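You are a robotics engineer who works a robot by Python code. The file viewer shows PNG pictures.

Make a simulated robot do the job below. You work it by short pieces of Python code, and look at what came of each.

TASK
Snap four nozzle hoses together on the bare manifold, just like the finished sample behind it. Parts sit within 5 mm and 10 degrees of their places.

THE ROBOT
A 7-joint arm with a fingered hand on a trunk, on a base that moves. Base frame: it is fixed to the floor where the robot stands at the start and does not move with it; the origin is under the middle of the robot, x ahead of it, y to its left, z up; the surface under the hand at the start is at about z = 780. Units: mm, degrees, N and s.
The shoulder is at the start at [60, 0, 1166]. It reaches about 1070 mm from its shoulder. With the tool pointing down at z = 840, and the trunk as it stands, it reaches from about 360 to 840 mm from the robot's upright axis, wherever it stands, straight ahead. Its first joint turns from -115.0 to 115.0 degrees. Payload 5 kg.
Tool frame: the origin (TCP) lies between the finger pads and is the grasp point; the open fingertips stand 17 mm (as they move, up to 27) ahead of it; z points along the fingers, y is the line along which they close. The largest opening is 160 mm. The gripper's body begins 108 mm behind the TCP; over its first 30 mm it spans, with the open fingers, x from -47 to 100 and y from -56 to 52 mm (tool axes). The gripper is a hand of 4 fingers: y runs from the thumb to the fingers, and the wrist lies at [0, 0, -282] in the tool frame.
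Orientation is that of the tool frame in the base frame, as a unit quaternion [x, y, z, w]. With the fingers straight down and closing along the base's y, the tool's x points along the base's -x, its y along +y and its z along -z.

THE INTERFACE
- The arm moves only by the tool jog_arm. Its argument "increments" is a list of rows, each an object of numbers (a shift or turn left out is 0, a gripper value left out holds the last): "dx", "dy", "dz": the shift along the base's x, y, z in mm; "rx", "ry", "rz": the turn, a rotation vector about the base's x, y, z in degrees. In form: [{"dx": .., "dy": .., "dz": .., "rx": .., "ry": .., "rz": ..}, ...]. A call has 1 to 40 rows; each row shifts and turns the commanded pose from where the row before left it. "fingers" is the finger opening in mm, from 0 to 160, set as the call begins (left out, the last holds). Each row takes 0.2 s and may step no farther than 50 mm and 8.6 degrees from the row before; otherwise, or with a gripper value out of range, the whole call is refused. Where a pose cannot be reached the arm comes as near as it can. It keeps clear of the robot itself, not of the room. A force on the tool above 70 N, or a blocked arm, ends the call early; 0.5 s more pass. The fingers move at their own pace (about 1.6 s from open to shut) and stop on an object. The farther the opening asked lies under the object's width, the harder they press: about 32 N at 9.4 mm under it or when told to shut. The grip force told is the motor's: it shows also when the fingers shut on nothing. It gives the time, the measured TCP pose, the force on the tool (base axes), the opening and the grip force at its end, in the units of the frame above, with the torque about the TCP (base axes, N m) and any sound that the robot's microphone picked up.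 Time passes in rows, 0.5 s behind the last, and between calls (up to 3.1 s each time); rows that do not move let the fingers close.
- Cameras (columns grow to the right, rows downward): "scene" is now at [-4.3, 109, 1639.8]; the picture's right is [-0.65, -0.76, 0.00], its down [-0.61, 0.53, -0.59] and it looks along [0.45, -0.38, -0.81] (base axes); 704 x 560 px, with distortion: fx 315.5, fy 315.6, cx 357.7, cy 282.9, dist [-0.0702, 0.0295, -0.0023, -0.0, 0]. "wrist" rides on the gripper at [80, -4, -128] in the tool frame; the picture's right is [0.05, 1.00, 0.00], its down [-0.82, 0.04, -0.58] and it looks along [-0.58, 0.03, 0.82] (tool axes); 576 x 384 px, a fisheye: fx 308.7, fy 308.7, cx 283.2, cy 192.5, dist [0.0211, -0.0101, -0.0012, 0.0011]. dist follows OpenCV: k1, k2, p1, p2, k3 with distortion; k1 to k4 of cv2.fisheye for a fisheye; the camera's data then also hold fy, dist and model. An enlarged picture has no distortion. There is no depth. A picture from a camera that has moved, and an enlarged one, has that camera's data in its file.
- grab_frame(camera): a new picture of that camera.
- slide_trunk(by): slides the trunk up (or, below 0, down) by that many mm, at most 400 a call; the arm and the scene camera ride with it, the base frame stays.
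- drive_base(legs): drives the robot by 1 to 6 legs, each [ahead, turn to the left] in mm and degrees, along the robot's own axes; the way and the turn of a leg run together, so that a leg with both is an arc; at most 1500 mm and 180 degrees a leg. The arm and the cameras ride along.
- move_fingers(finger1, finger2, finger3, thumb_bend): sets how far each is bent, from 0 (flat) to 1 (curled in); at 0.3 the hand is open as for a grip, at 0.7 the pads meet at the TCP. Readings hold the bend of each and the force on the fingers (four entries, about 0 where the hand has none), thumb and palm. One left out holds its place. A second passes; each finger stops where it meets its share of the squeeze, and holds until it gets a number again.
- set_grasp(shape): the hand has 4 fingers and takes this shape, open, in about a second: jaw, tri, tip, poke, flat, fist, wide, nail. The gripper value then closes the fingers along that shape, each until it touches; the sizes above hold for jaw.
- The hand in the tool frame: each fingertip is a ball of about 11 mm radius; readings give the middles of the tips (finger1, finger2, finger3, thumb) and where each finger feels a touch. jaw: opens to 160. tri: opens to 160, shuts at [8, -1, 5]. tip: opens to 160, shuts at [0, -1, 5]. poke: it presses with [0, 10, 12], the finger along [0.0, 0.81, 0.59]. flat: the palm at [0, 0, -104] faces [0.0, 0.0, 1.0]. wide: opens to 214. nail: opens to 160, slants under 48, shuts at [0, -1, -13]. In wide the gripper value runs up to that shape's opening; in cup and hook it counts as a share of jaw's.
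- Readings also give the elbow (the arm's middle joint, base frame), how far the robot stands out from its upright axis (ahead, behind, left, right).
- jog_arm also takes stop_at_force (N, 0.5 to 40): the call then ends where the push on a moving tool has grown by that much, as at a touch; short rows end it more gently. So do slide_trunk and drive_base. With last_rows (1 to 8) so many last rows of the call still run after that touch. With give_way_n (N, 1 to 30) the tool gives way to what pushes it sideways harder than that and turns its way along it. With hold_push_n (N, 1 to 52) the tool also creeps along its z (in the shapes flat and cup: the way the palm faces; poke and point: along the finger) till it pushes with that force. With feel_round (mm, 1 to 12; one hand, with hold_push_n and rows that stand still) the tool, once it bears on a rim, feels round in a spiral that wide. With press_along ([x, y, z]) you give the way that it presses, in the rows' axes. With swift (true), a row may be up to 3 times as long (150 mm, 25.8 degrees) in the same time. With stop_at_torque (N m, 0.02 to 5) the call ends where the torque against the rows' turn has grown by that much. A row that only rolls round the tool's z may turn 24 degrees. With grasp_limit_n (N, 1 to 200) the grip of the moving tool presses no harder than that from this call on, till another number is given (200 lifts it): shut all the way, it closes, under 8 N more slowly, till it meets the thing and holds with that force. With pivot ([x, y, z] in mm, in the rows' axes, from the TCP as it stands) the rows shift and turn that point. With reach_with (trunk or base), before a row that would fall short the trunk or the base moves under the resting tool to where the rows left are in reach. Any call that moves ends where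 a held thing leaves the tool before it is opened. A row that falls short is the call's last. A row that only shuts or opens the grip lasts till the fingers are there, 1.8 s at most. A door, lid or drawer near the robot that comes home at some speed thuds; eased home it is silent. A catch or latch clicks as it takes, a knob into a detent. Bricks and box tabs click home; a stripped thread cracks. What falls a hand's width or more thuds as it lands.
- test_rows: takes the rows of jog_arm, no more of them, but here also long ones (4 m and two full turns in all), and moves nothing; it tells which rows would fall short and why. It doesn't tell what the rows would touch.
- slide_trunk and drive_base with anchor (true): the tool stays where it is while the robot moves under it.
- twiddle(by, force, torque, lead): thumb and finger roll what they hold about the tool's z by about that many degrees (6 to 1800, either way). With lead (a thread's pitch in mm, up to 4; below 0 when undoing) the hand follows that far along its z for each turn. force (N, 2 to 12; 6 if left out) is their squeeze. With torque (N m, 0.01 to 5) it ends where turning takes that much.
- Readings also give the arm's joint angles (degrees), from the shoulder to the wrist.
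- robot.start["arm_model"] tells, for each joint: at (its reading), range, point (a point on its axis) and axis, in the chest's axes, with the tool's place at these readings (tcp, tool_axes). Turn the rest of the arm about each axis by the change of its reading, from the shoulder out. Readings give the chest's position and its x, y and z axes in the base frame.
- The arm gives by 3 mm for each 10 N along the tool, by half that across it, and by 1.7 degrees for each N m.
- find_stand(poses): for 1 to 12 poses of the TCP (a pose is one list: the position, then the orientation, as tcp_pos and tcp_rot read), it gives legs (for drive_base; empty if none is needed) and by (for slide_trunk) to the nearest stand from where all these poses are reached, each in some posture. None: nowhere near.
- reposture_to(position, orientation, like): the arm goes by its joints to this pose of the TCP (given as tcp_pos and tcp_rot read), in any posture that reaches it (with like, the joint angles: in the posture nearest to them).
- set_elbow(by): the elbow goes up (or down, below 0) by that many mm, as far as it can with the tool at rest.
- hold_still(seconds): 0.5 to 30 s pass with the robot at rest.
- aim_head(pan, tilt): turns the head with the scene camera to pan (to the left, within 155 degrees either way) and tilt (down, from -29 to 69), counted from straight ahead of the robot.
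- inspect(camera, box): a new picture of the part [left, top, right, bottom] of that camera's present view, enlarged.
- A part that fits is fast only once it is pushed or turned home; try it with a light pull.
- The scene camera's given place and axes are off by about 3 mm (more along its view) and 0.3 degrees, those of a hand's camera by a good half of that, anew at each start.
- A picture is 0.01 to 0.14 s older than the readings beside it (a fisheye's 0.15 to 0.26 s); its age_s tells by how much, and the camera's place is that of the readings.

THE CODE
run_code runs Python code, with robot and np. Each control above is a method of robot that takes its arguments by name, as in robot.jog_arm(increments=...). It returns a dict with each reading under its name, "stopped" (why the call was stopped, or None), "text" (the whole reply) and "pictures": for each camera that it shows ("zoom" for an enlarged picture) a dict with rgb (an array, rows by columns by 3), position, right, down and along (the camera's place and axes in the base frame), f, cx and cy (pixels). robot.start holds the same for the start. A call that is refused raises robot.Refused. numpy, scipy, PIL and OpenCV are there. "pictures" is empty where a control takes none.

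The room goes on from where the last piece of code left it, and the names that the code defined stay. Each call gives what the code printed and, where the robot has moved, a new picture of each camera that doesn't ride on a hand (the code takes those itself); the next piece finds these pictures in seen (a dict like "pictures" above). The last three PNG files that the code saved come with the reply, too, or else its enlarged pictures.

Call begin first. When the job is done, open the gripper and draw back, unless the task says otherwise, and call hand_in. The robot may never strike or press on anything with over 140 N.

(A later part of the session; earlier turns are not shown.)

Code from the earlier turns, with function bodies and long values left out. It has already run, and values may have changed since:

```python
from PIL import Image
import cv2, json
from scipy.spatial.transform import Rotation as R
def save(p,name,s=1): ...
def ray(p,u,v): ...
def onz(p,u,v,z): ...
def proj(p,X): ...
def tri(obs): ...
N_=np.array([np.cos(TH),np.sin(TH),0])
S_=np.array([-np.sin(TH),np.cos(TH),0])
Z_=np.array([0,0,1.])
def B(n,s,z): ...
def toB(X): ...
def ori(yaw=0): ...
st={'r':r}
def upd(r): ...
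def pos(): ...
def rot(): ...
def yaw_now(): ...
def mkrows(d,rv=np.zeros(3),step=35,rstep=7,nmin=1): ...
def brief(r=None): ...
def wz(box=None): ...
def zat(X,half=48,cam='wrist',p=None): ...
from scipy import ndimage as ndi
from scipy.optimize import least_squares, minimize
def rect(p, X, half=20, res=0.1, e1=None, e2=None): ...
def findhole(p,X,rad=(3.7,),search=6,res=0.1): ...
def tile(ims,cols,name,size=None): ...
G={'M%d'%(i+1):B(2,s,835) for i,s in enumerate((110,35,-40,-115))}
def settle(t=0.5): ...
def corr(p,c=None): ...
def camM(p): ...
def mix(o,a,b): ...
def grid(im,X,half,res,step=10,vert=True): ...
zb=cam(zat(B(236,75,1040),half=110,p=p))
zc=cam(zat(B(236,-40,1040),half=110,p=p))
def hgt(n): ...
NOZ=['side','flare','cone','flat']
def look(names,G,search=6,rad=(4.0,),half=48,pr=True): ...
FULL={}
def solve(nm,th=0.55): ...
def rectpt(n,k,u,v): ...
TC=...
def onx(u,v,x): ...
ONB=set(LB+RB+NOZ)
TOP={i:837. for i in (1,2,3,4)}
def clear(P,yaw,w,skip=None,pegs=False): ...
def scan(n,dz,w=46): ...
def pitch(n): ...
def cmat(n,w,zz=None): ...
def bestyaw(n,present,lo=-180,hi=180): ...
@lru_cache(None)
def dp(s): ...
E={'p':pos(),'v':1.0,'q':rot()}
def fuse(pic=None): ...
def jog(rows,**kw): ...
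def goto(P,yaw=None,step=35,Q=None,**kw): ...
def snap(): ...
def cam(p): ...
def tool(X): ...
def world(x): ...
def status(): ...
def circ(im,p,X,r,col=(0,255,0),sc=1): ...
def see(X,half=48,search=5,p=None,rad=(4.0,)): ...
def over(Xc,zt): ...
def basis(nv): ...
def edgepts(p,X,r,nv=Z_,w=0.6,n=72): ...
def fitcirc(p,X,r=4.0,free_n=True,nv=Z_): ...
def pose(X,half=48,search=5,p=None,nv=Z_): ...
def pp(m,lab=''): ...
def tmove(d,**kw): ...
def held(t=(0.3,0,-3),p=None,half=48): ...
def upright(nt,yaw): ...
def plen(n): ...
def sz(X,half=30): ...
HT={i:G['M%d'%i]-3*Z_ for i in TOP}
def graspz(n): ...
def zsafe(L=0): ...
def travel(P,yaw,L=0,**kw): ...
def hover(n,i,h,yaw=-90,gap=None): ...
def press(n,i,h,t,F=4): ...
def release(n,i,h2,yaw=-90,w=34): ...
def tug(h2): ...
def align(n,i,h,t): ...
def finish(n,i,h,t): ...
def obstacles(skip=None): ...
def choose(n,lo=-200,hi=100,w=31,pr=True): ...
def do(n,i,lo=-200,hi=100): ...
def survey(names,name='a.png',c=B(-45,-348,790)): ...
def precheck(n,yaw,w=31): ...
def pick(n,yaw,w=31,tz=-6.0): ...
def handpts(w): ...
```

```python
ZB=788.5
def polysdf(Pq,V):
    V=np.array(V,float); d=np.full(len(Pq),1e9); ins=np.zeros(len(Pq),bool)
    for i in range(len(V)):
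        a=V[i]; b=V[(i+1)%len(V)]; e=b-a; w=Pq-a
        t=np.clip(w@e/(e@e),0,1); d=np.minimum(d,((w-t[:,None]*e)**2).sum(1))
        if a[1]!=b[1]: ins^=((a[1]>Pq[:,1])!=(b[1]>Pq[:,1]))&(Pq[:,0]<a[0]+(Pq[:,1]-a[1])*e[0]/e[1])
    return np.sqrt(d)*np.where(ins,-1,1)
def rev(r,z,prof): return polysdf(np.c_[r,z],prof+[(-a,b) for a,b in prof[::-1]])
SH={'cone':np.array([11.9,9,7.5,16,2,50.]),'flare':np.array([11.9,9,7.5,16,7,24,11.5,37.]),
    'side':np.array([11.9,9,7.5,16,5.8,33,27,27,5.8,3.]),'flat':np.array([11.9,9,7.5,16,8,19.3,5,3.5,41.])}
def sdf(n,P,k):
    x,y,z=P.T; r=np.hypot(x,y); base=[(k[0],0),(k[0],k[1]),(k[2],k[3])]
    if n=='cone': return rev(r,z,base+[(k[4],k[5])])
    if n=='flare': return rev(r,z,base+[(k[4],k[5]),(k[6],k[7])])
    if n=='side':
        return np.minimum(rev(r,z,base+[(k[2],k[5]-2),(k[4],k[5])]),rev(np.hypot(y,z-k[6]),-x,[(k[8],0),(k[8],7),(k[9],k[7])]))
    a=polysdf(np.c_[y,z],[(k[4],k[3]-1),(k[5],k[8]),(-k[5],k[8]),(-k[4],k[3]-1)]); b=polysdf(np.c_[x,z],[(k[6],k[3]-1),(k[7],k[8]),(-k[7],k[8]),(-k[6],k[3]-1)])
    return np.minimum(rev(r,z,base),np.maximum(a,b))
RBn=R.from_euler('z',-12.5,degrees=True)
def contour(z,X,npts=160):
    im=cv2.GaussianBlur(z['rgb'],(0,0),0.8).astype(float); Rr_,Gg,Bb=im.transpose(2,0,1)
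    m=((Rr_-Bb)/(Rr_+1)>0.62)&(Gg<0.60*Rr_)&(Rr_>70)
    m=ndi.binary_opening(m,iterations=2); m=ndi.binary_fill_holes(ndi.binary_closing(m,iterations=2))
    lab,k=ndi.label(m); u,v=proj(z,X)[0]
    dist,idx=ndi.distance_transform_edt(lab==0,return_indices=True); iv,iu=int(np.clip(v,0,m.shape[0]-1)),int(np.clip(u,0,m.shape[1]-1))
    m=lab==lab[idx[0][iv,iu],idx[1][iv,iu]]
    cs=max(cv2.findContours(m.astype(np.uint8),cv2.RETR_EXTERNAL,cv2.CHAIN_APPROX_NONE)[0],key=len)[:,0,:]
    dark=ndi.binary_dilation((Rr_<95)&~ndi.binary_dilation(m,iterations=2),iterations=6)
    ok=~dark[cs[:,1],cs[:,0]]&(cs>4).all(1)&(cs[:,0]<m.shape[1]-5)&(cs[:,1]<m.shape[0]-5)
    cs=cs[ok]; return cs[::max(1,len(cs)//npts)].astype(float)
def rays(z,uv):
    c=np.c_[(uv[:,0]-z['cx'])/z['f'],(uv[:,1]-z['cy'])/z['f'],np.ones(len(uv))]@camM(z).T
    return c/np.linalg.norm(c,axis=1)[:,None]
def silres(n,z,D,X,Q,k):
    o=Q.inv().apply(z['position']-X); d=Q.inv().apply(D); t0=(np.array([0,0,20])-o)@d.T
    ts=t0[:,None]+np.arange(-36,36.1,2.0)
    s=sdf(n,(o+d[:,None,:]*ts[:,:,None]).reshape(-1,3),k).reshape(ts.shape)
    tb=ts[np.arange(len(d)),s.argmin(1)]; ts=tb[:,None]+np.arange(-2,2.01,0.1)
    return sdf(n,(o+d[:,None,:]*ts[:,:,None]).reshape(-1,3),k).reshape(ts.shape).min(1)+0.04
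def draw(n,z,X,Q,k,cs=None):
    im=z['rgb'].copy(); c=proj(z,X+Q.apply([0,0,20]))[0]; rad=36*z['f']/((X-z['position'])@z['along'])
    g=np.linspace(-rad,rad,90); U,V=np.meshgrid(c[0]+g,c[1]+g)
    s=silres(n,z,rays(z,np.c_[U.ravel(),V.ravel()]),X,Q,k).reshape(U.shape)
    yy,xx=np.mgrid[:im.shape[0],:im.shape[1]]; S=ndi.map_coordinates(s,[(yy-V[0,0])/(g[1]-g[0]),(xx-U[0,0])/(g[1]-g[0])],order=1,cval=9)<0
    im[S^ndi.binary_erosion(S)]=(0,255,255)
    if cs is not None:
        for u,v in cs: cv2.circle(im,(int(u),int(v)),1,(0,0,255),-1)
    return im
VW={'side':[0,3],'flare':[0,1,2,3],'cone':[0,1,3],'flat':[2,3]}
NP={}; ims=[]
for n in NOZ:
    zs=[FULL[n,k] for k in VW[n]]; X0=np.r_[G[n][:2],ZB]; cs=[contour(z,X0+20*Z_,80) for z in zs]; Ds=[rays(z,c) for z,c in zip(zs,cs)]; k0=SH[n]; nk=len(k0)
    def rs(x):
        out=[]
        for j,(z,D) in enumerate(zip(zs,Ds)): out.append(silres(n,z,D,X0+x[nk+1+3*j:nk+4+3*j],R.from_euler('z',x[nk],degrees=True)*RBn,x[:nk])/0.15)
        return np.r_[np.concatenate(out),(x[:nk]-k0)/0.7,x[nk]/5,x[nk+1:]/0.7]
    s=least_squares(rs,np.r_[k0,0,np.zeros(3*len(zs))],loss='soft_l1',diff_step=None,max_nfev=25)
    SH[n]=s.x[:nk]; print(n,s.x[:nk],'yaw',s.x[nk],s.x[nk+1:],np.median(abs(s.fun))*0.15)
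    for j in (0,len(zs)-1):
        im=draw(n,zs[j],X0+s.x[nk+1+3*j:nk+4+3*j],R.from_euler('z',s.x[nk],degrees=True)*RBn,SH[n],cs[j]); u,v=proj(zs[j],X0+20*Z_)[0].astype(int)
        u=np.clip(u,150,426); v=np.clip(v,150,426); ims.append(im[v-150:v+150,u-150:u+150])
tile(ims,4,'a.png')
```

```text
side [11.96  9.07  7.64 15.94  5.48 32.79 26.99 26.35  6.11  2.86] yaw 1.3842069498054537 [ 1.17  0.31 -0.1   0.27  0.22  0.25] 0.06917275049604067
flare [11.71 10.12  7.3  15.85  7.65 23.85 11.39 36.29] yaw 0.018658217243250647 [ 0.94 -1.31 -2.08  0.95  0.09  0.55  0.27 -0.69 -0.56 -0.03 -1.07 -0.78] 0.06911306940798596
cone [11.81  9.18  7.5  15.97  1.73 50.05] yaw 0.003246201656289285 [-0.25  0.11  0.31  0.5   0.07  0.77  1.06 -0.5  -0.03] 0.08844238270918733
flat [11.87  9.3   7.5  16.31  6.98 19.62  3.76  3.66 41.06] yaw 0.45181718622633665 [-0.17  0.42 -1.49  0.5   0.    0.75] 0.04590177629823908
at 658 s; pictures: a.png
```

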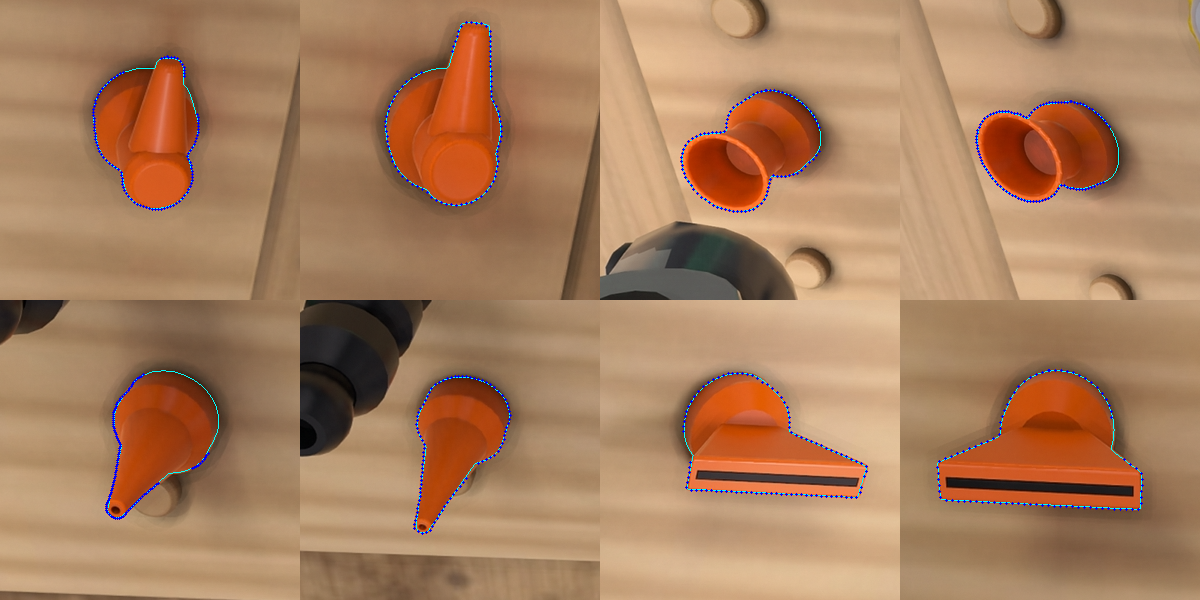

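```python
NH={'side':26.5,'flare':25.7,'cone':26.0,'flat':32.0}
def graspz(n): return ZB+NH[n]
def npose(n,X,Q,sp=(5,5,1.0),sr=(0.5,0.5,8),p=None,half=66,mid=22):
    p=p or snap(); z=cam(zat(X+Q.apply([0,0,mid]),half=half,p=p)); cs=contour(z,X+Q.apply([0,0,20])); D=rays(z,cs)
    if n in('cone','flare'): sr=(sr[0],sr[1],0.1)
    def un(x):
        Q2=Q*R.from_rotvec(np.radians(x[3:])); return X+x[:3]+Q.apply([0,0,20])-Q2.apply([0,0,20]),Q2
    def rs(x): return np.r_[silres(n,z,D,*un(x),SH[n])/0.25,x[:3]/sp,x[3:]/sr]
    s=least_squares(rs,np.zeros(6),loss='soft_l1',max_nfev=40)
    s=least_squares(rs,s.x,loss='cauchy',max_nfev=40)
    X2,Q2=un(s.x); nv=Q2.apply(Z_); xx=Q2.apply([1,0,0])
    sd=np.sqrt(np.diag(np.linalg.inv(s.jac.T@s.jac+1e-6*np.eye(6))))
    return dict(X=X2,Q=Q2,t=tool(X2),Qt=E['q'].inv()*Q2,nv=nv,nt=E['q'].inv().apply(nv),tilt=np.degrees([nv@N_,nv@S_]),yaw=np.degrees(np.arctan2(xx@S_,xx@N_)),
                e=np.percentile(abs(s.fun[:-6])*0.25,75),n=len(cs),z=z,cs=cs,sd=sd,nm=n)
def pn(m,lab=''): print(lab,'tool',m['t'],'B',toB(m['X']),'tilt',m['tilt'],'yaw %.1f e %.2f n %d'%(m['yaw'],m['e'],m['n']),'sd',m['sd'])
def dn(m): return draw(m['nm'],m['z'],m['X'],m['Q'],SH[m['nm']],m['cs'])
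def hoverN(n,yaw,w=32):
    X0=np.r_[G[n][:2],ZB]; print('clear',clear(X0+NH[n]*Z_,yaw,w,n),clear(X0+NH[n]*Z_,yaw,w,n,True))
    travel(X0,yaw,fingers=w); goto(X0+130*Z_,yaw,step=30)
    m=npose(n,X0,RBn); pn(m,'high'); assert m['e']<0.3 and np.linalg.norm(m['X']-X0)<6
    goto(m['X']+(G[n][2]-ZB+26)*Z_,yaw,step=20)
    m=npose(n,m['X'],m['Q']); pn(m,'hover'); return m
m=hoverN('side',-180); print(st['r']['joint angles']); Image.fromarray(dn(m)).save('a.png')
```

```text
clear (15, 'tray') (13, 'peg')
high tool [ -2.58   4.32 138.97] B [-51.48 446.06 779.62] tilt [-3.8   1.91] yaw 0.4 e 0.14 n 291 sd [0.57 0.09 1.22 0.22 0.53 0.16]
Traceback (most recent call last):
  File "code58", line 24, in <module>
    m=hoverN('side',-180); print(st['r']['joint angles']); Image.fromarray(dn(m)).save('a.png')
  File "code58", line 21, in hoverN
    m=npose(n,X0,RBn); pn(m,'high'); assert m['e']<0.3 and np.linalg.norm(m['X']-X0)<6
                                            ^^^^^^^^^^^^^^^^^^^^^^^^^^^^^^^^^^^^^^^^^^
AssertionError
at 664 s; pictures: scene, 1178_zoom.png
```

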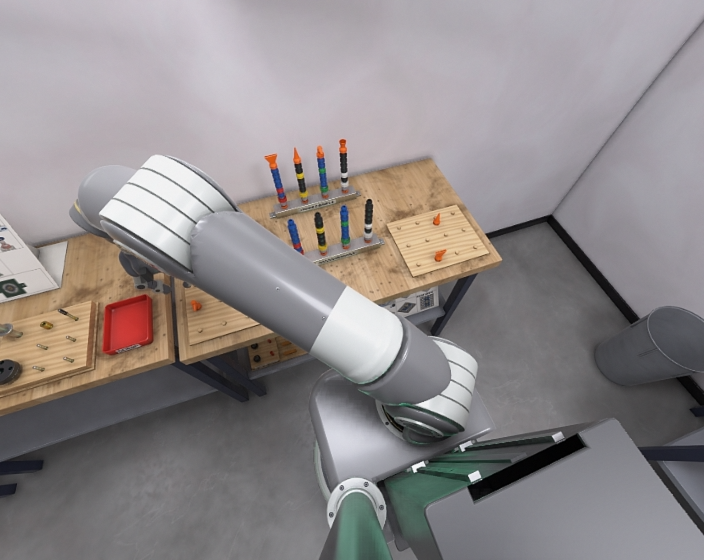

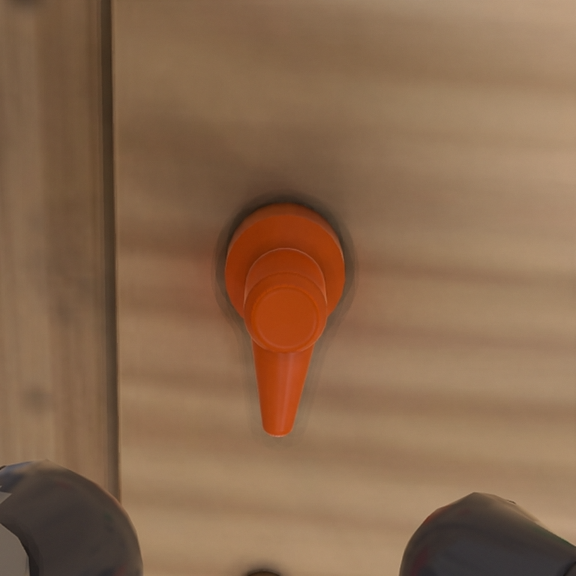

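```python
def rob(r): return np.sign(r)*np.sqrt(np.log1p(r*r))
def npose(n,X,Q,sp=(5,5,0.5),sr=(0.3,0.3,8),p=None,half=66,mid=22,z=None):
    if z is None: p=p or snap(); z=cam(zat(X+Q.apply([0,0,mid]),half=half,p=p))
    cs=contour(z,X+Q.apply([0,0,20])); D=rays(z,cs); wt=np.sqrt(50/len(cs))
    if n in('cone','flare'): sr=(sr[0],sr[1],0.1)
    def un(x):
        Q2=Q*R.from_rotvec(np.radians(x[3:])); return X+x[:3]+Q.apply([0,0,20])-Q2.apply([0,0,20]),Q2
    x=np.zeros(6)
    for sc in (1.5,0.25):
        s=least_squares(lambda x: np.r_[wt*rob(silres(n,z,D,*un(x),SH[n])/sc),x[:3]/sp,x[3:]/sr],x,max_nfev=30); x=s.x
    X2,Q2=un(s.x); nv=Q2.apply(Z_); xx=Q2.apply([1,0,0])
    sd=np.sqrt(np.diag(np.linalg.inv(s.jac.T@s.jac+1e-6*np.eye(6))))
    return dict(X=X2,Q=Q2,t=tool(X2),Qt=E['q'].inv()*Q2,nv=nv,nt=E['q'].inv().apply(nv),tilt=np.degrees([nv@N_,nv@S_]),yaw=np.degrees(np.arctan2(xx@S_,xx@N_)),
                e=np.percentile(abs(silres(n,z,D,X2,Q2,SH[n])),75),n=len(cs),z=z,cs=cs,sd=sd,nm=n)
def refine(n,ms):
    k0=SH[n].copy(); nk=len(k0); Ds=[rays(m['z'],m['cs']) for m in ms]
    def rs(x):
        out=[np.sqrt(50/len(D))*rob(silres(n,m['z'],D,np.r_[m['X'][:2],ZB]+x[nk+1+3*j:nk+4+3*j],R.from_euler('z',x[nk],degrees=True)*RBn,x[:nk])/0.15) for j,(m,D) in enumerate(zip(ms,Ds))]
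        return np.r_[np.concatenate(out),(x[:nk]-k0)/0.5,x[nk]/5,x[nk+1:]/np.tile([2,2,0.4],len(ms))]
    s=least_squares(rs,np.r_[k0,0,np.zeros(3*len(ms))],max_nfev=25); SH[n]=s.x[:nk]; print('shape',SH[n],s.x[nk:])
n='side'; X0=np.r_[G[n][:2],ZB]
m0=npose(n,X0,RBn); pn(m0,'high')
goto(m0['X']+60*Z_,-180,step=20)
m=npose(n,m0['X'],m0['Q']); pn(m,'hover')
old=[npose(n,X0,RBn,z=FULL[n,k]) for k in VW[n]]
refine(n,[m0,m]+old)
m=npose(n,np.r_[m['X'][:2],ZB],RBn,z=m['z']); pn(m,'hover')
pn(npose(n,m['X'],RBn,z=m['z'],sp=(3,3,1.5),sr=(6,6,8)),'free')
tile([dn(m0),dn(m)],2,'a.png'); print(st['r']['joint angles'])
```

```text
high tool [  0.74   3.38 130.11] B [-48.13 446.93 788.47] tilt [-0.    0.18] yaw -0.5 e 0.21 n 282 sd [0.28 0.12 0.5  0.26 0.27 0.37]
hover tool [-0.18 -0.64 59.88] B [-48.59 447.1  788.49] tilt [-0.09  0.24] yaw 0.3 e 0.16 n 179 sd [0.37 0.12 0.49 0.29 0.25 0.34]
shape [11.95  9.57  7.73 15.93  5.42 32.79 25.65 25.7   6.1   2.86] [ 0.51 -1.03  0.57 -0.01 -1.24  0.42  0.09  0.05 -0.02 -0.29 -0.18 -0.06  0.14]
hover tool [-1.53 -0.74 59.82] B [-49.94 447.2  788.55] tilt [0.04 0.11] yaw 0.5 e 0.07 n 179 sd [0.33 0.1  0.47 0.27 0.25 0.27]
free tool [-1.35 -0.57 59.5 ] B [-49.76 447.03 788.87] tilt [0.28 0.52] yaw 0.5 e 0.06 n 179 sd [0.71 0.17 1.06 0.57 0.42 0.27]
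[-49.4, 55.2, -11.3, 76.4, -3.1, 57.7, 110.3]
at 666 s; pictures: scene, a.png
```

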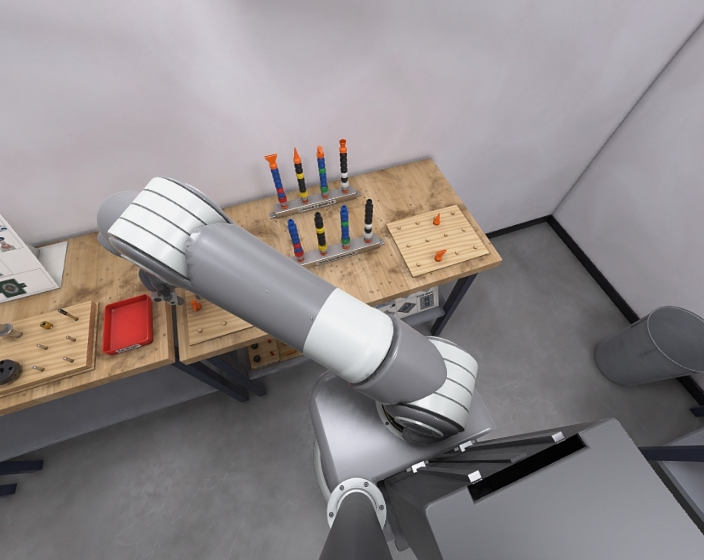

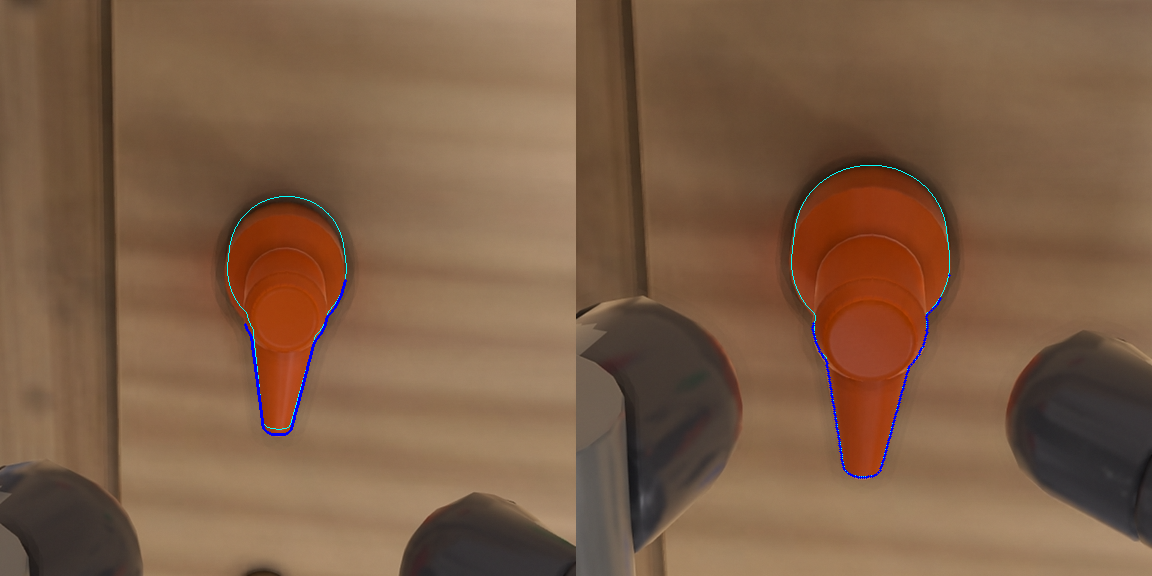

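```python
def contour(z,X,npts=160):
    im=cv2.GaussianBlur(z['rgb'],(0,0),0.8).astype(float); Rr_,Gg,Bb=im.transpose(2,0,1)
    m=((Rr_-Bb)/(Rr_+1)>0.62)&(Gg<0.56*Rr_)&(Rr_>70)
    m=ndi.binary_opening(m,iterations=2); m=ndi.binary_fill_holes(ndi.binary_closing(m,iterations=2))
    lab,k=ndi.label(m); u,v=proj(z,X)[0]
    dist,idx=ndi.distance_transform_edt(lab==0,return_indices=True); iv,iu=int(np.clip(v,0,m.shape[0]-1)),int(np.clip(u,0,m.shape[1]-1))
    m=lab==lab[idx[0][iv,iu],idx[1][iv,iu]]
    cs=max(cv2.findContours(m.astype(np.uint8),cv2.RETR_EXTERNAL,cv2.CHAIN_APPROX_NONE)[0],key=len)[:,0,:]
    cs=cs[(cs>4).all(1)&(cs[:,0]<m.shape[1]-5)&(cs[:,1]<m.shape[0]-5)].astype(float)
    if np.linalg.norm(z['position']-world(TC['position']))<1:
        D=rays(z,cs); ft=np.array(st['r']['fingertips']); ok=np.ones(len(cs),bool)
        for tip,dv,rr in ((ft[1],(0,14,-21),12.3),(ft[3],(0,-11,-22.6),13.3)):
            for t in (0,.25,.5,.75,1):
                w=world(tip+t*np.array(dv))-z['position']; ok&=np.linalg.norm(w-D*(D@w)[:,None],axis=1)>rr+t
        cs=cs[ok]
    return cs[::max(1,len(cs)//npts)]
def heldN(h,p=None,sp=(1.5,1.5,1.0),sr=(5,5,6)): return npose(h['nm'],world(h['t']),E['q']*h['Qt'],sp,sr,p)
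def gripN(m,yaw):
    n=m['nm']; tg=np.array([0,-0.5,NH[n]])
    goto(m['X']-E['q'].apply(tg),yaw,step=8,stop_at_force=5); assert not st['r']['stopped']
    for it in range(3):
        m=npose(n,np.r_[m['X'][:2],ZB],m['Q']); pn(m,'down'); d=m['t']-tg
        assert m['e']<0.3 and np.linalg.norm(d)<5
        if abs(d[0])<0.6 and abs(d[1])<0.7 and abs(d[2])<0.9: break
        tmove(d)
    jog([{}]*6,fingers=0,grasp_limit_n=6); jog([{}]*3,fingers=0,grasp_limit_n=200); status()
    assert st['r']['width']>2
    jog([{'dz':3}]*4+[{'dz':10}]*3); ONB.discard(n); status()
    m['t']=m['t']-[0,0,1]
    h=heldN(m,sp=(2,3,1.5)); pn(h,'held'); return m,h
m=npose(n,m['X'],m['Q']); pn(m,'hover')
m,h=gripN(m,-180); tile([dn(m),dn(h)],2,'a.png')
```

```text
hover tool [-1.84 -0.92 60.08] B [-50.26 447.38 788.29] tilt [ 0.18 -0.03] yaw 0.8 e 0.14 n 178 sd [0.21 0.07 0.39 0.21 0.25 0.34]
down tool [ 0.28  0.3  26.1 ] B [-50.09 447.29 787.99] tilt [ 0.27 -0.12] yaw 0.7 e 0.12 n 173 sd [0.23 0.07 0.35 0.2  0.24 0.34]
down tool [ 0.06 -1.27 26.93] B [-49.95 447.79 787.81] tilt [ 0.33 -0.18] yaw 0.7 e 0.14 n 171 sd [0.23 0.07 0.36 0.21 0.24 0.36]
down tool [-0.33 -0.09 26.84] B [-50.32 447.28 787.76] tilt [ 0.38 -0.24] yaw 0.7 e 0.14 n 172 sd [0.23 0.07 0.36 0.21 0.24 0.36]
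B [-50.02 447.12 814.6 ] meas [-48.79 446.93 815.2 ] F [1.0, 0.0, 0.2] w 13.7 g 32.5 t 674.3 ['touch: [-, [0.5, 8.3, 5.1], -, [-0.6, -7.1, 3.1]]']
B [-50.02 447.12 856.6 ] meas [-47.91 446.21 855.  ] F [0.1, 0.4, 0.2] w 13.7 g 31.6 t 676.1 ['touch: [-, [1.2, 7.8, 4.7], -, [-0.2, -7.2, 2.8]]']
held tool [-0.76 -1.59 26.73] B [-49.84 448.23 828.78] tilt [ 0.17 -3.74] yaw 2.1 e 0.09 n 180 sd [0.32 0.14 0.48 0.45 0.37 0.57]
at 677 s; pictures: scene, a.png
```

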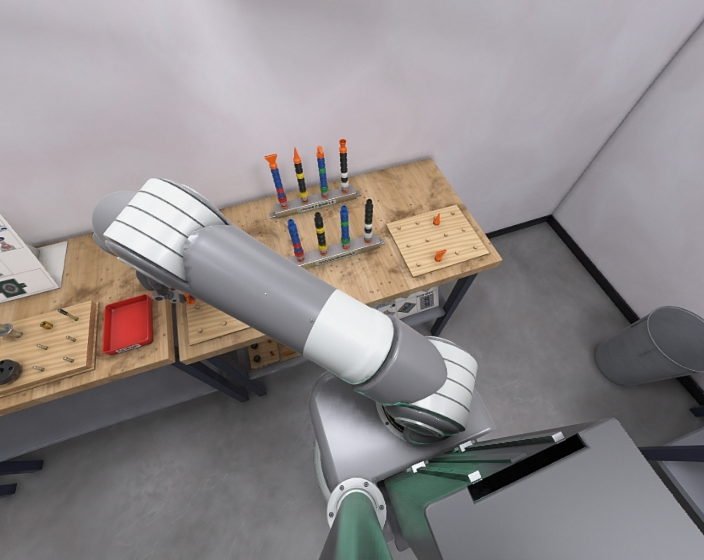

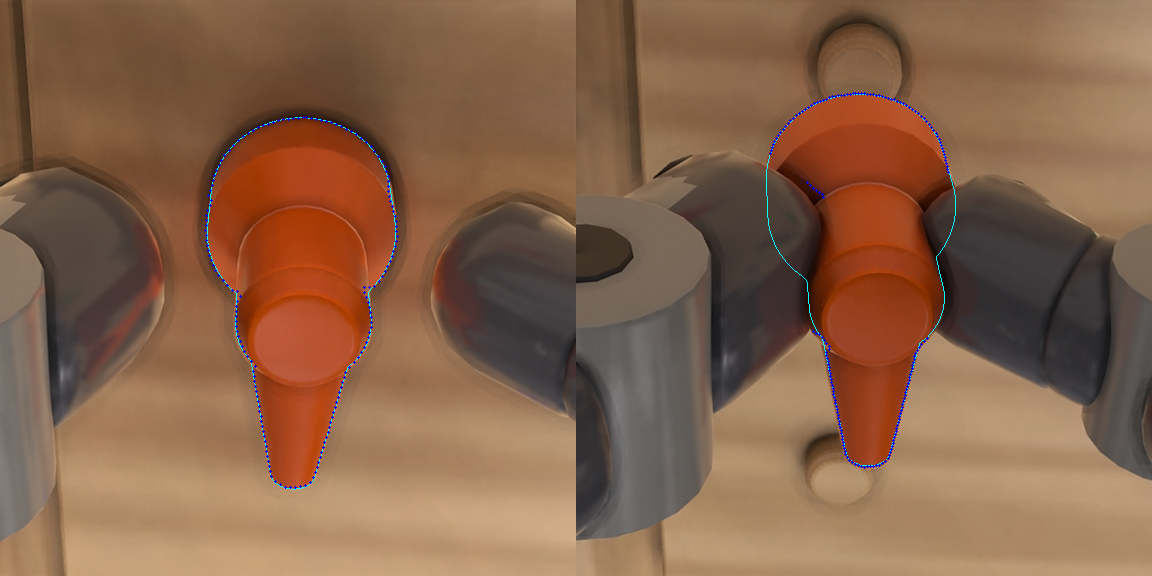

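```python
ms1=npose('side',B(236,-38,983),RBn,sp=(5,5,1),z=zc); pn(ms1,'sample side')
ms2=npose('flat',B(236,110,983),RBn,sp=(5,5,1),z=zb); pn(ms2,'sample flat')
QT=R.from_euler('z',0.3,degrees=True)*RBn
def hoverHN(h,i,yaw,gap=44):
    n=h['nm']; T=HT[i].copy()
    def wantQ(h): return upright(h['nt'],yaw) if n in('cone','flare') else QT*h['Qt'].inv()
    Q=wantQ(h); P=T+gap*Z_-Q.apply(h['t'])
    print('place clear',clear(T-11*Z_-Q.apply(h['t']),yaw,42,i))
    travel(P,yaw,30); goto(P,Q=Q,step=25)
    for it in range(3):
        p=snap(); h=heldN(h,p); pn(h,'held')
        assert h['e']<0.3
        if np.hypot(*h['tilt'])<1.2 and (n in('cone','flare') or abs(h['yaw']-0.3)<1.5): break
        Q=wantQ(h); goto(T+gap*Z_-Q.apply(h['t']),Q=Q)
    t=pose(T,p=p); pp(t,'target'); assert t['sc']>0.55 and t['e']<0.03
    return h,t
h,t=hoverHN(h,3,-180); print(st['r']['joint angles'])
tile([dn(ms1),dn(ms2),dn(h),t['z']['rgb']],2,'a.png')
```

```text
sample side tool [ 296.    487.07 -118.9 ] B [245.08 -39.52 981.06] tilt [-0.16 -0.04] yaw -0.5 e 0.67 n 204 sd [0.39 0.22 0.89 0.24 0.28 0.47]
sample flat tool [ 295.21  336.03 -120.2 ] B [244.54 111.53 980.93] tilt [-0.51 -0.08] yaw 0.2 e 0.24 n 264 sd [0.4  0.28 0.81 0.17 0.19 0.36]
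place clear (10, 'H4')
held tool [-0.66 -1.75 27.53] B [   2.3   -37.25 1035.83] tilt [-0.06  0.97] yaw 0.3 e 0.12 n 177 sd [0.28 0.13 0.45 0.45 0.35 0.54]
target tool [-2.52 -2.78 70.78] B [  0.96 -39.25 992.6 ] tilt [0.67 0.03] sc 0.67 e 0.007
[-19.4, 22.7, -26.5, 100.3, -11.9, 68.7, 65.0]
at 682 s; pictures: scene, a.png
```

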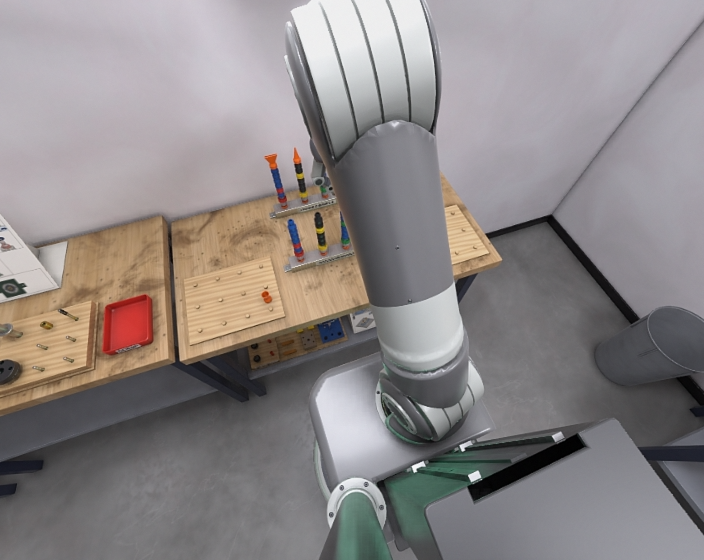

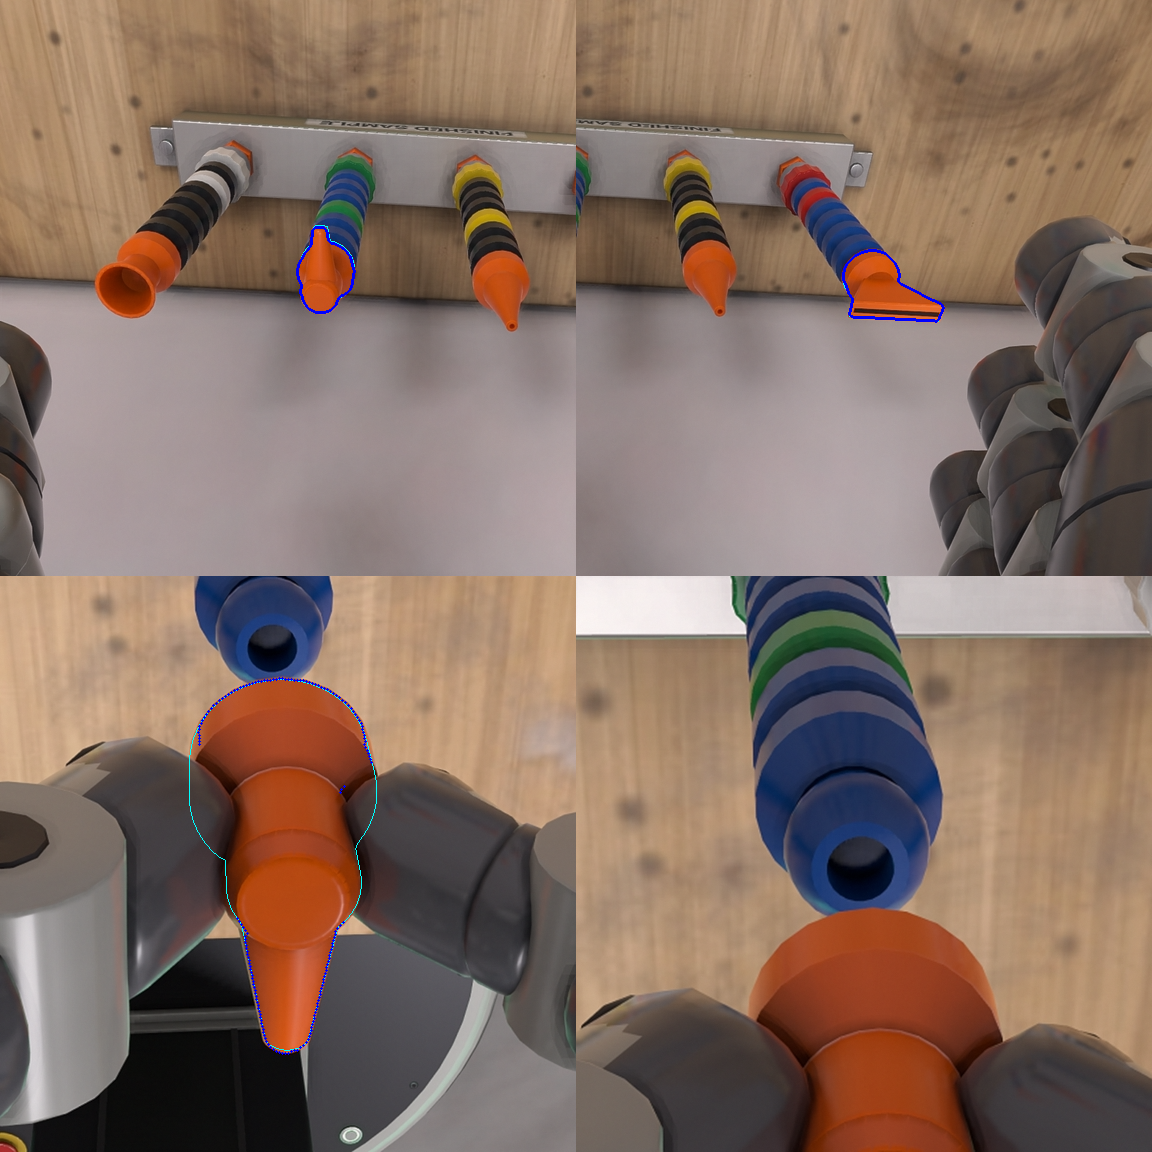

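```python
def finishN(h,t,i):
    n=h['nm']
    for it in range(4):
        d=t['X']-h['X']
        if np.hypot(*d[:2])<0.9 and it>0: break
        assert np.hypot(*d[:2])<9
        goto(E['p']+np.r_[d[:2],0]); p=snap(); h=heldN(h,p); t=pose(t['X'],p=p)
        print('  align',t['X']-h['X'],h['tilt'],round(h['yaw'],1),round(t['sc'],2))
        assert t['sc']>0.55 and t['e']<0.03 and h['e']<0.3
    d=t['X']-h['X']
    goto(E['p']+np.r_[d[:2],d[2]+5],step=12,stop_at_force=6); assert not st['r']['stopped']
    r=jog([{'dz':-1}]*22,stop_at_force=4); status(); heard='snap' in r['text']
    h2=heldN(h); pn(h2,'seated'); print('bottom below ball top',h2['X']-t['X'],'heard',heard)
    return heard,h2
def releaseN(h2,i):
    assert tug(h2),'loose'
    jog([{}]*4,fingers=44); goto(E['p']+50*Z_,step=12); status()
    m=npose(h2['nm'],h2['X'],h2['Q'],sp=(3,3,1.5),sr=(4,4,8)); pn(m,'final'); TOP[i]=982+{'side':33,'flare':37,'cone':50,'flat':41}[h2['nm']]
    return m
heard,h2=finishN(h,t,3)
if heard: m=releaseN(h2,3); tile([dn(h2),dn(m)],2,'a.png')
```

```text
align [ -0.69   0.25 -43.23] [-0.06  1.09] 0.5 0.73
STOPPED: stopped in row 22: the force on the tool changed by as much as was asked; the commanded pose now lies on the row's line, as far along as the tool got
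B [   4.42  -38.87 1007.5 ] meas [   4.42  -38.87 1007.5 ] F [-0.4, -0.4, 2.5] w 12.9 g 22.5 t 690.5 ['touch: [-, [0.7, 8.6, 4.8], -, [1.5, -7.7, 3.1]]', 'heard: snap', "stopped in row 22: the force on the tool changed by as much as was asked; the commanded pose now lies on the row's line, as far along as the tool got"]
seated tool [-1.07 -1.57 27.03] B [  2.35 -39.24 980.46] tilt [ 2.51 -0.43] yaw 0.6 e 0.10 n 182 sd [0.32 0.14 0.46 0.47 0.48 0.6 ]
bottom below ball top [  0.83  -0.04 -12.12] heard True
tug force [-0.96, -0.55, -7.85] after 4 False
B [   3.09  -38.92 1057.55] meas [   3.48  -38.36 1057.7 ] F [0.1, -0.7, -1.0] w 43.0 g 0.0 t 698.1 []
final tool [-2.73 -3.92 77.25] B [  1.02 -40.37 980.41] tilt [ 0.96 -0.05] yaw 1.0 e 0.10 n 164 sd [0.31 0.07 0.62 0.28 0.41 0.35]
at 699 s; pictures: scene, a.png
```

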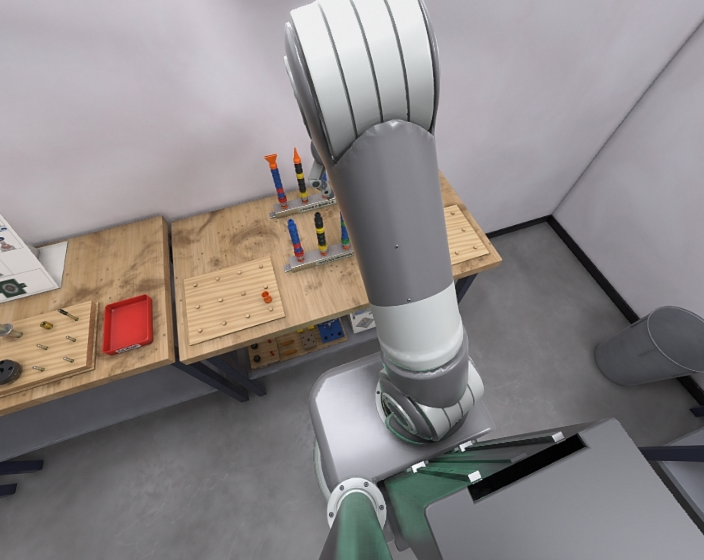

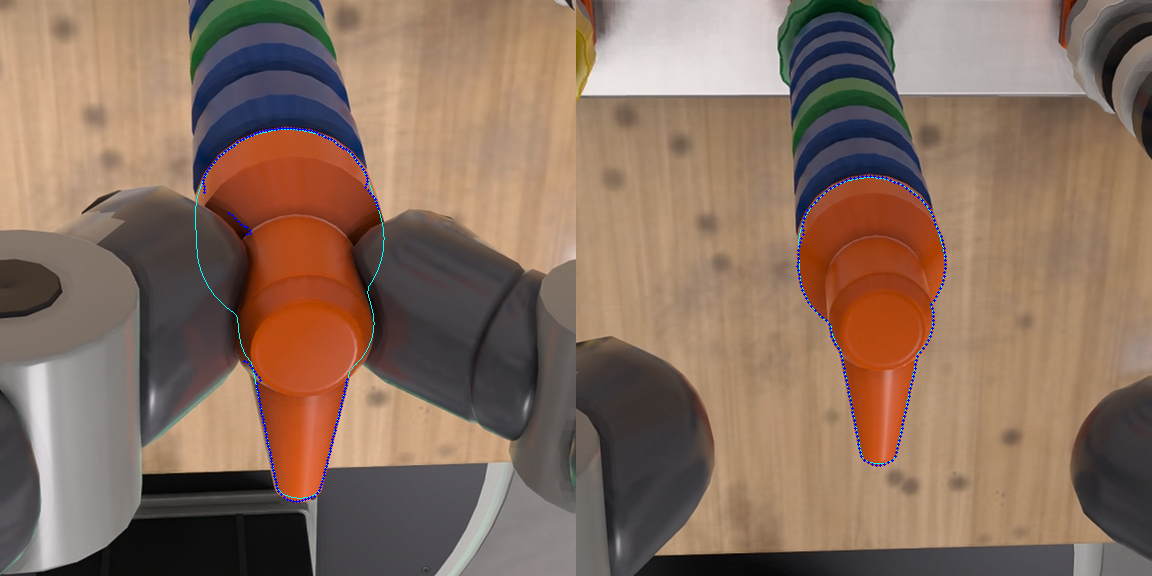

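```python
def refit(m,extra=()):
    n=m['nm']; X0=np.r_[G[n][:2],ZB]
    old=[npose(n,X0,RBn,z=FULL[n,k]) for k in VW[n]]
    refine(n,[m]+list(extra)+old)
    m=npose(n,np.r_[m['X'][:2],ZB],m['Q']); pn(m,'refit')
    pn(npose(n,m['X'],m['Q'],z=m['z'],sp=(3,3,1.5),sr=(6,6,8)),'free')
    return m
ZB=788.0
y=choose('flare',-150,30,32)
m=hoverN('flare',y); m=refit(m); Image.fromarray(dn(m)).save('a.png')
```

```text
flare [(47.7, -50, (85, 'H1'), (6, 'peg')), (47.6, -45, (85, 'H1'), (7, 'peg')), (47.5, -40, (85, 'H1'), (11, 'peg'))]
clear (85, 'H1') (6, 'peg')
high tool [ -0.5   -2.78 128.63] B [-93.47 237.42 788.26] tilt [-0.2   0.01] yaw 0.0 e 0.15 n 230 sd [0.1  0.15 0.45 0.17 0.17 0.1 ]
hover tool [-0.15  0.98 61.49] B [-94.05 238.31 788.04] tilt [-0.4   0.16] yaw 0.0 e 0.14 n 162 sd [0.12 0.17 0.41 0.17 0.17 0.1 ]
shape [11.62 10.13  7.28 15.83  7.52 23.89 11.34 36.01] [ 0.   -0.13  0.01  0.   -0.1   0.13 -0.34 -0.17  0.05  0.27 -0.16  0.13 -0.14 -0.06  0.12 -0.02]
refit tool [-0.04  0.84 61.31] B [-94.24 238.3  788.22] tilt [-0.37  0.3 ] yaw 0.0 e 0.10 n 161 sd [0.12 0.17 0.4  0.16 0.17 0.1 ]
free tool [ 0.16  0.81 60.76] B [-94.39 238.43 788.77] tilt [-0.46  0.46] yaw 0.0 e 0.10 n 161 sd [0.17 0.26 0.65 0.21 0.21 0.1 ]
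at 707 s; pictures: scene, a.png
```

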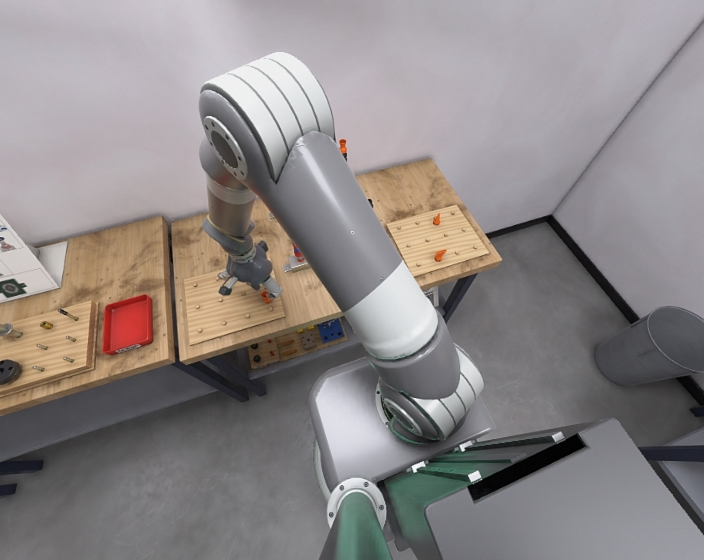

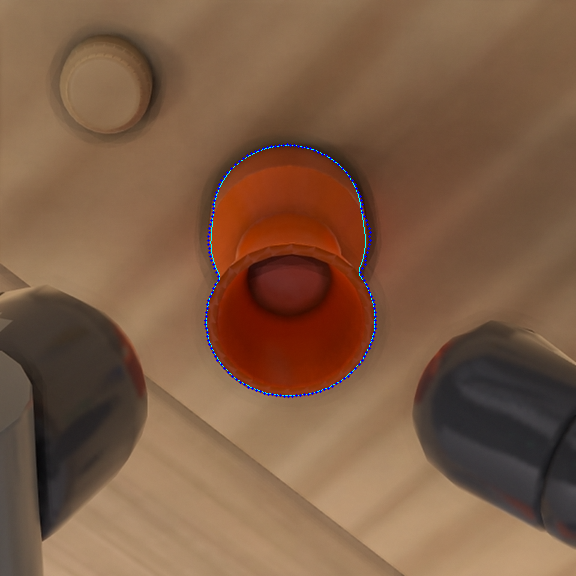

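```python
jog([{}]*2,fingers=35)
m,h=gripN(m,y); a=dn(h)
h,t=hoverHN(h,4,-90)
tile([a,dn(h),t['z']['rgb']],3,'a.png')
```

```text
down tool [-0.72 -0.05 25.02] B [-93.87 238.17 789.01] tilt [-0.31  0.21] yaw -0.0 e 0.18 n 167 sd [0.12 0.19 0.35 0.18 0.18 0.1 ]
down tool [-0.56 -1.5  24.98] B [-94.12 237.95 789.04] tilt [-0.32  0.16] yaw -0.0 e 0.29 n 182 sd [0.13 0.2  0.36 0.19 0.18 0.1 ]
down tool [ 1.64 -0.45 26.22] B [-94.77 239.24 788.52] tilt [-0.3   0.19] yaw -0.0 e 0.15 n 166 sd [0.12 0.19 0.37 0.17 0.17 0.1 ]
B [-94.41 239.5  814.22] meas [-95.19 238.55 813.8 ] F [-0.6, -0.1, -0.6] w 13.5 g 31.7 t 715.8 ['touch: [-, [1.2, 10.1, 4.0], -, [-0.8, -7.2, 1.7]]']
B [-94.41 239.5  856.22] meas [-93.49 236.88 856.9 ] F [-0.2, -0.1, -0.3] w 13.5 g 32.2 t 717.7 ['touch: [-, [1.0, 9.9, 4.1], -, [-0.7, -6.4, 2.2]]']
held tool [-0.59 -0.04 24.2 ] B [-93.58 237.66 832.29] tilt [2.79 2.22] yaw -0.1 e 0.05 n 212 sd [0.16 0.24 0.44 0.21 0.21 0.1 ]
place clear (55, 'H3')
held tool [-0.69 -0.11 24.1 ] B [   2.41 -117.48 1038.17] tilt [0.57 0.6 ] yaw -39.6 e 0.06 n 226 sd [0.09 0.27 0.41 0.22 0.24 0.1 ]
target tool [ 1.53 -1.93 69.1 ] B [   3.04 -115.86  993.11] tilt [0.1  0.34] sc 0.72 e 0.009
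at 724 s; pictures: scene, a.png
```

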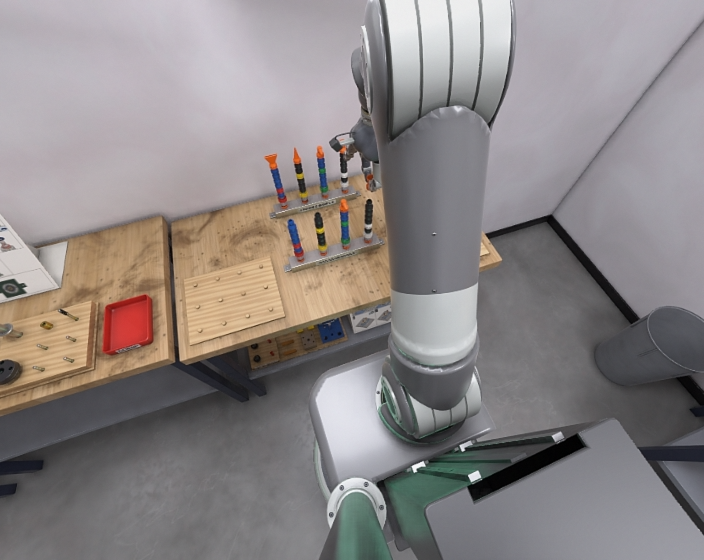

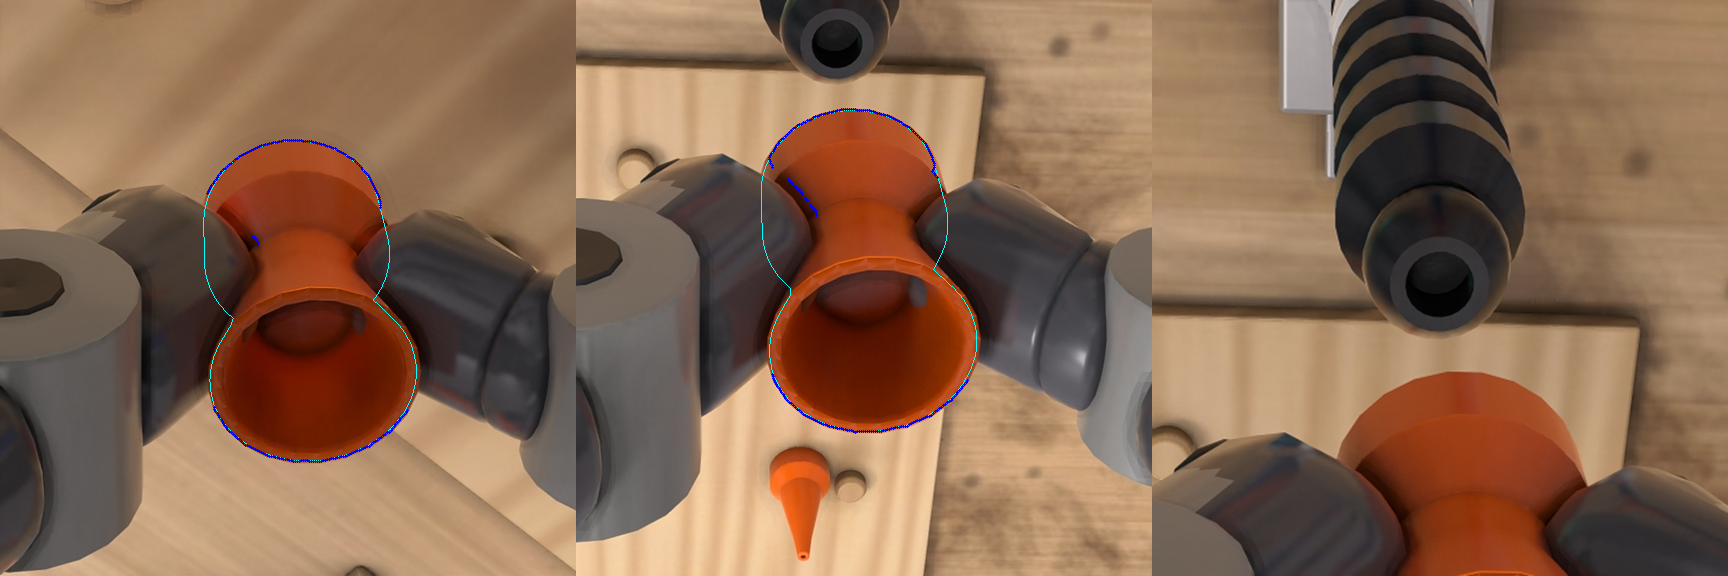

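```python
def finishN(h,t,i):
    n=h['nm']
    for it in range(4):
        d=t['X']-h['X']
        if np.hypot(*d[:2])<0.9 and it>0: break
        assert np.hypot(*d[:2])<9
        goto(E['p']+np.r_[d[:2],0]); p=snap(); h=heldN(h,p); t=pose(t['X'],p=p)
        print('  align',t['X']-h['X'],h['tilt'],round(h['yaw'],1),round(t['sc'],2))
        assert t['sc']>0.55 and t['e']<0.03 and h['e']<0.3
    d=t['X']-h['X']
    goto(E['p']+np.r_[d[:2],d[2]+5],step=12,stop_at_force=6); assert not st['r']['stopped']
    r=jog([{'dz':-1}]*26,stop_at_force=4); status(); heard='snap' in r['text']
    h2=heldN(h); pn(h2,'seated'); print('bottom below ball top',h2['X']-t['X'],'heard',heard)
    return heard,h2
heard,h2=finishN(h,t,4)
if heard: m=releaseN(h2,4); tile([dn(h2),dn(m)],2,'a.png')
```

```text
align [ -0.04  -0.34 -45.12] [0.25 0.5 ] -39.6 0.71
STOPPED: stopped in row 19: the force on the tool changed by as much as was asked; the commanded pose now lies on the row's line, as far along as the tool got
B [   2.34 -113.59 1006.6 ] meas [   2.34 -113.59 1006.6 ] F [-0.2, -0.3, 1.5] w 13.5 g 32.3 t 730.9 ['touch: [-, [0.9, 10.9, 4.2], -, [-1.4, -6.4, 1.1]]', 'heard: snap', "stopped in row 19: the force on the tool changed by as much as was asked; the commanded pose now lies on the row's line, as far along as the tool got"]
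seated tool [-0.3  -0.09 23.6 ] B [   2.91 -115.09  982.8 ] tilt [-0.06  0.34] yaw -39.6 e 0.08 n 228 sd [0.09 0.28 0.43 0.22 0.23 0.1 ]
bottom below ball top [ -0.14   0.76 -10.66] heard True
tug force [0.11, -1.12, -4.56] after 2.4 False
B [   1.68 -114.48 1056.36] meas [   1.94 -111.32 1055.7 ] F [-0.6, 0.0, -0.2] w 46.7 g 0.1 t 736.8 []
final tool [-2.67 -2.62 71.65] B [   3.08 -116.26  983.82] tilt [-0.11  0.43] yaw -39.6 e 0.11 n 203 sd [0.06 0.31 0.67 0.21 0.22 0.1 ]
at 737 s; pictures: scene, a.png
```

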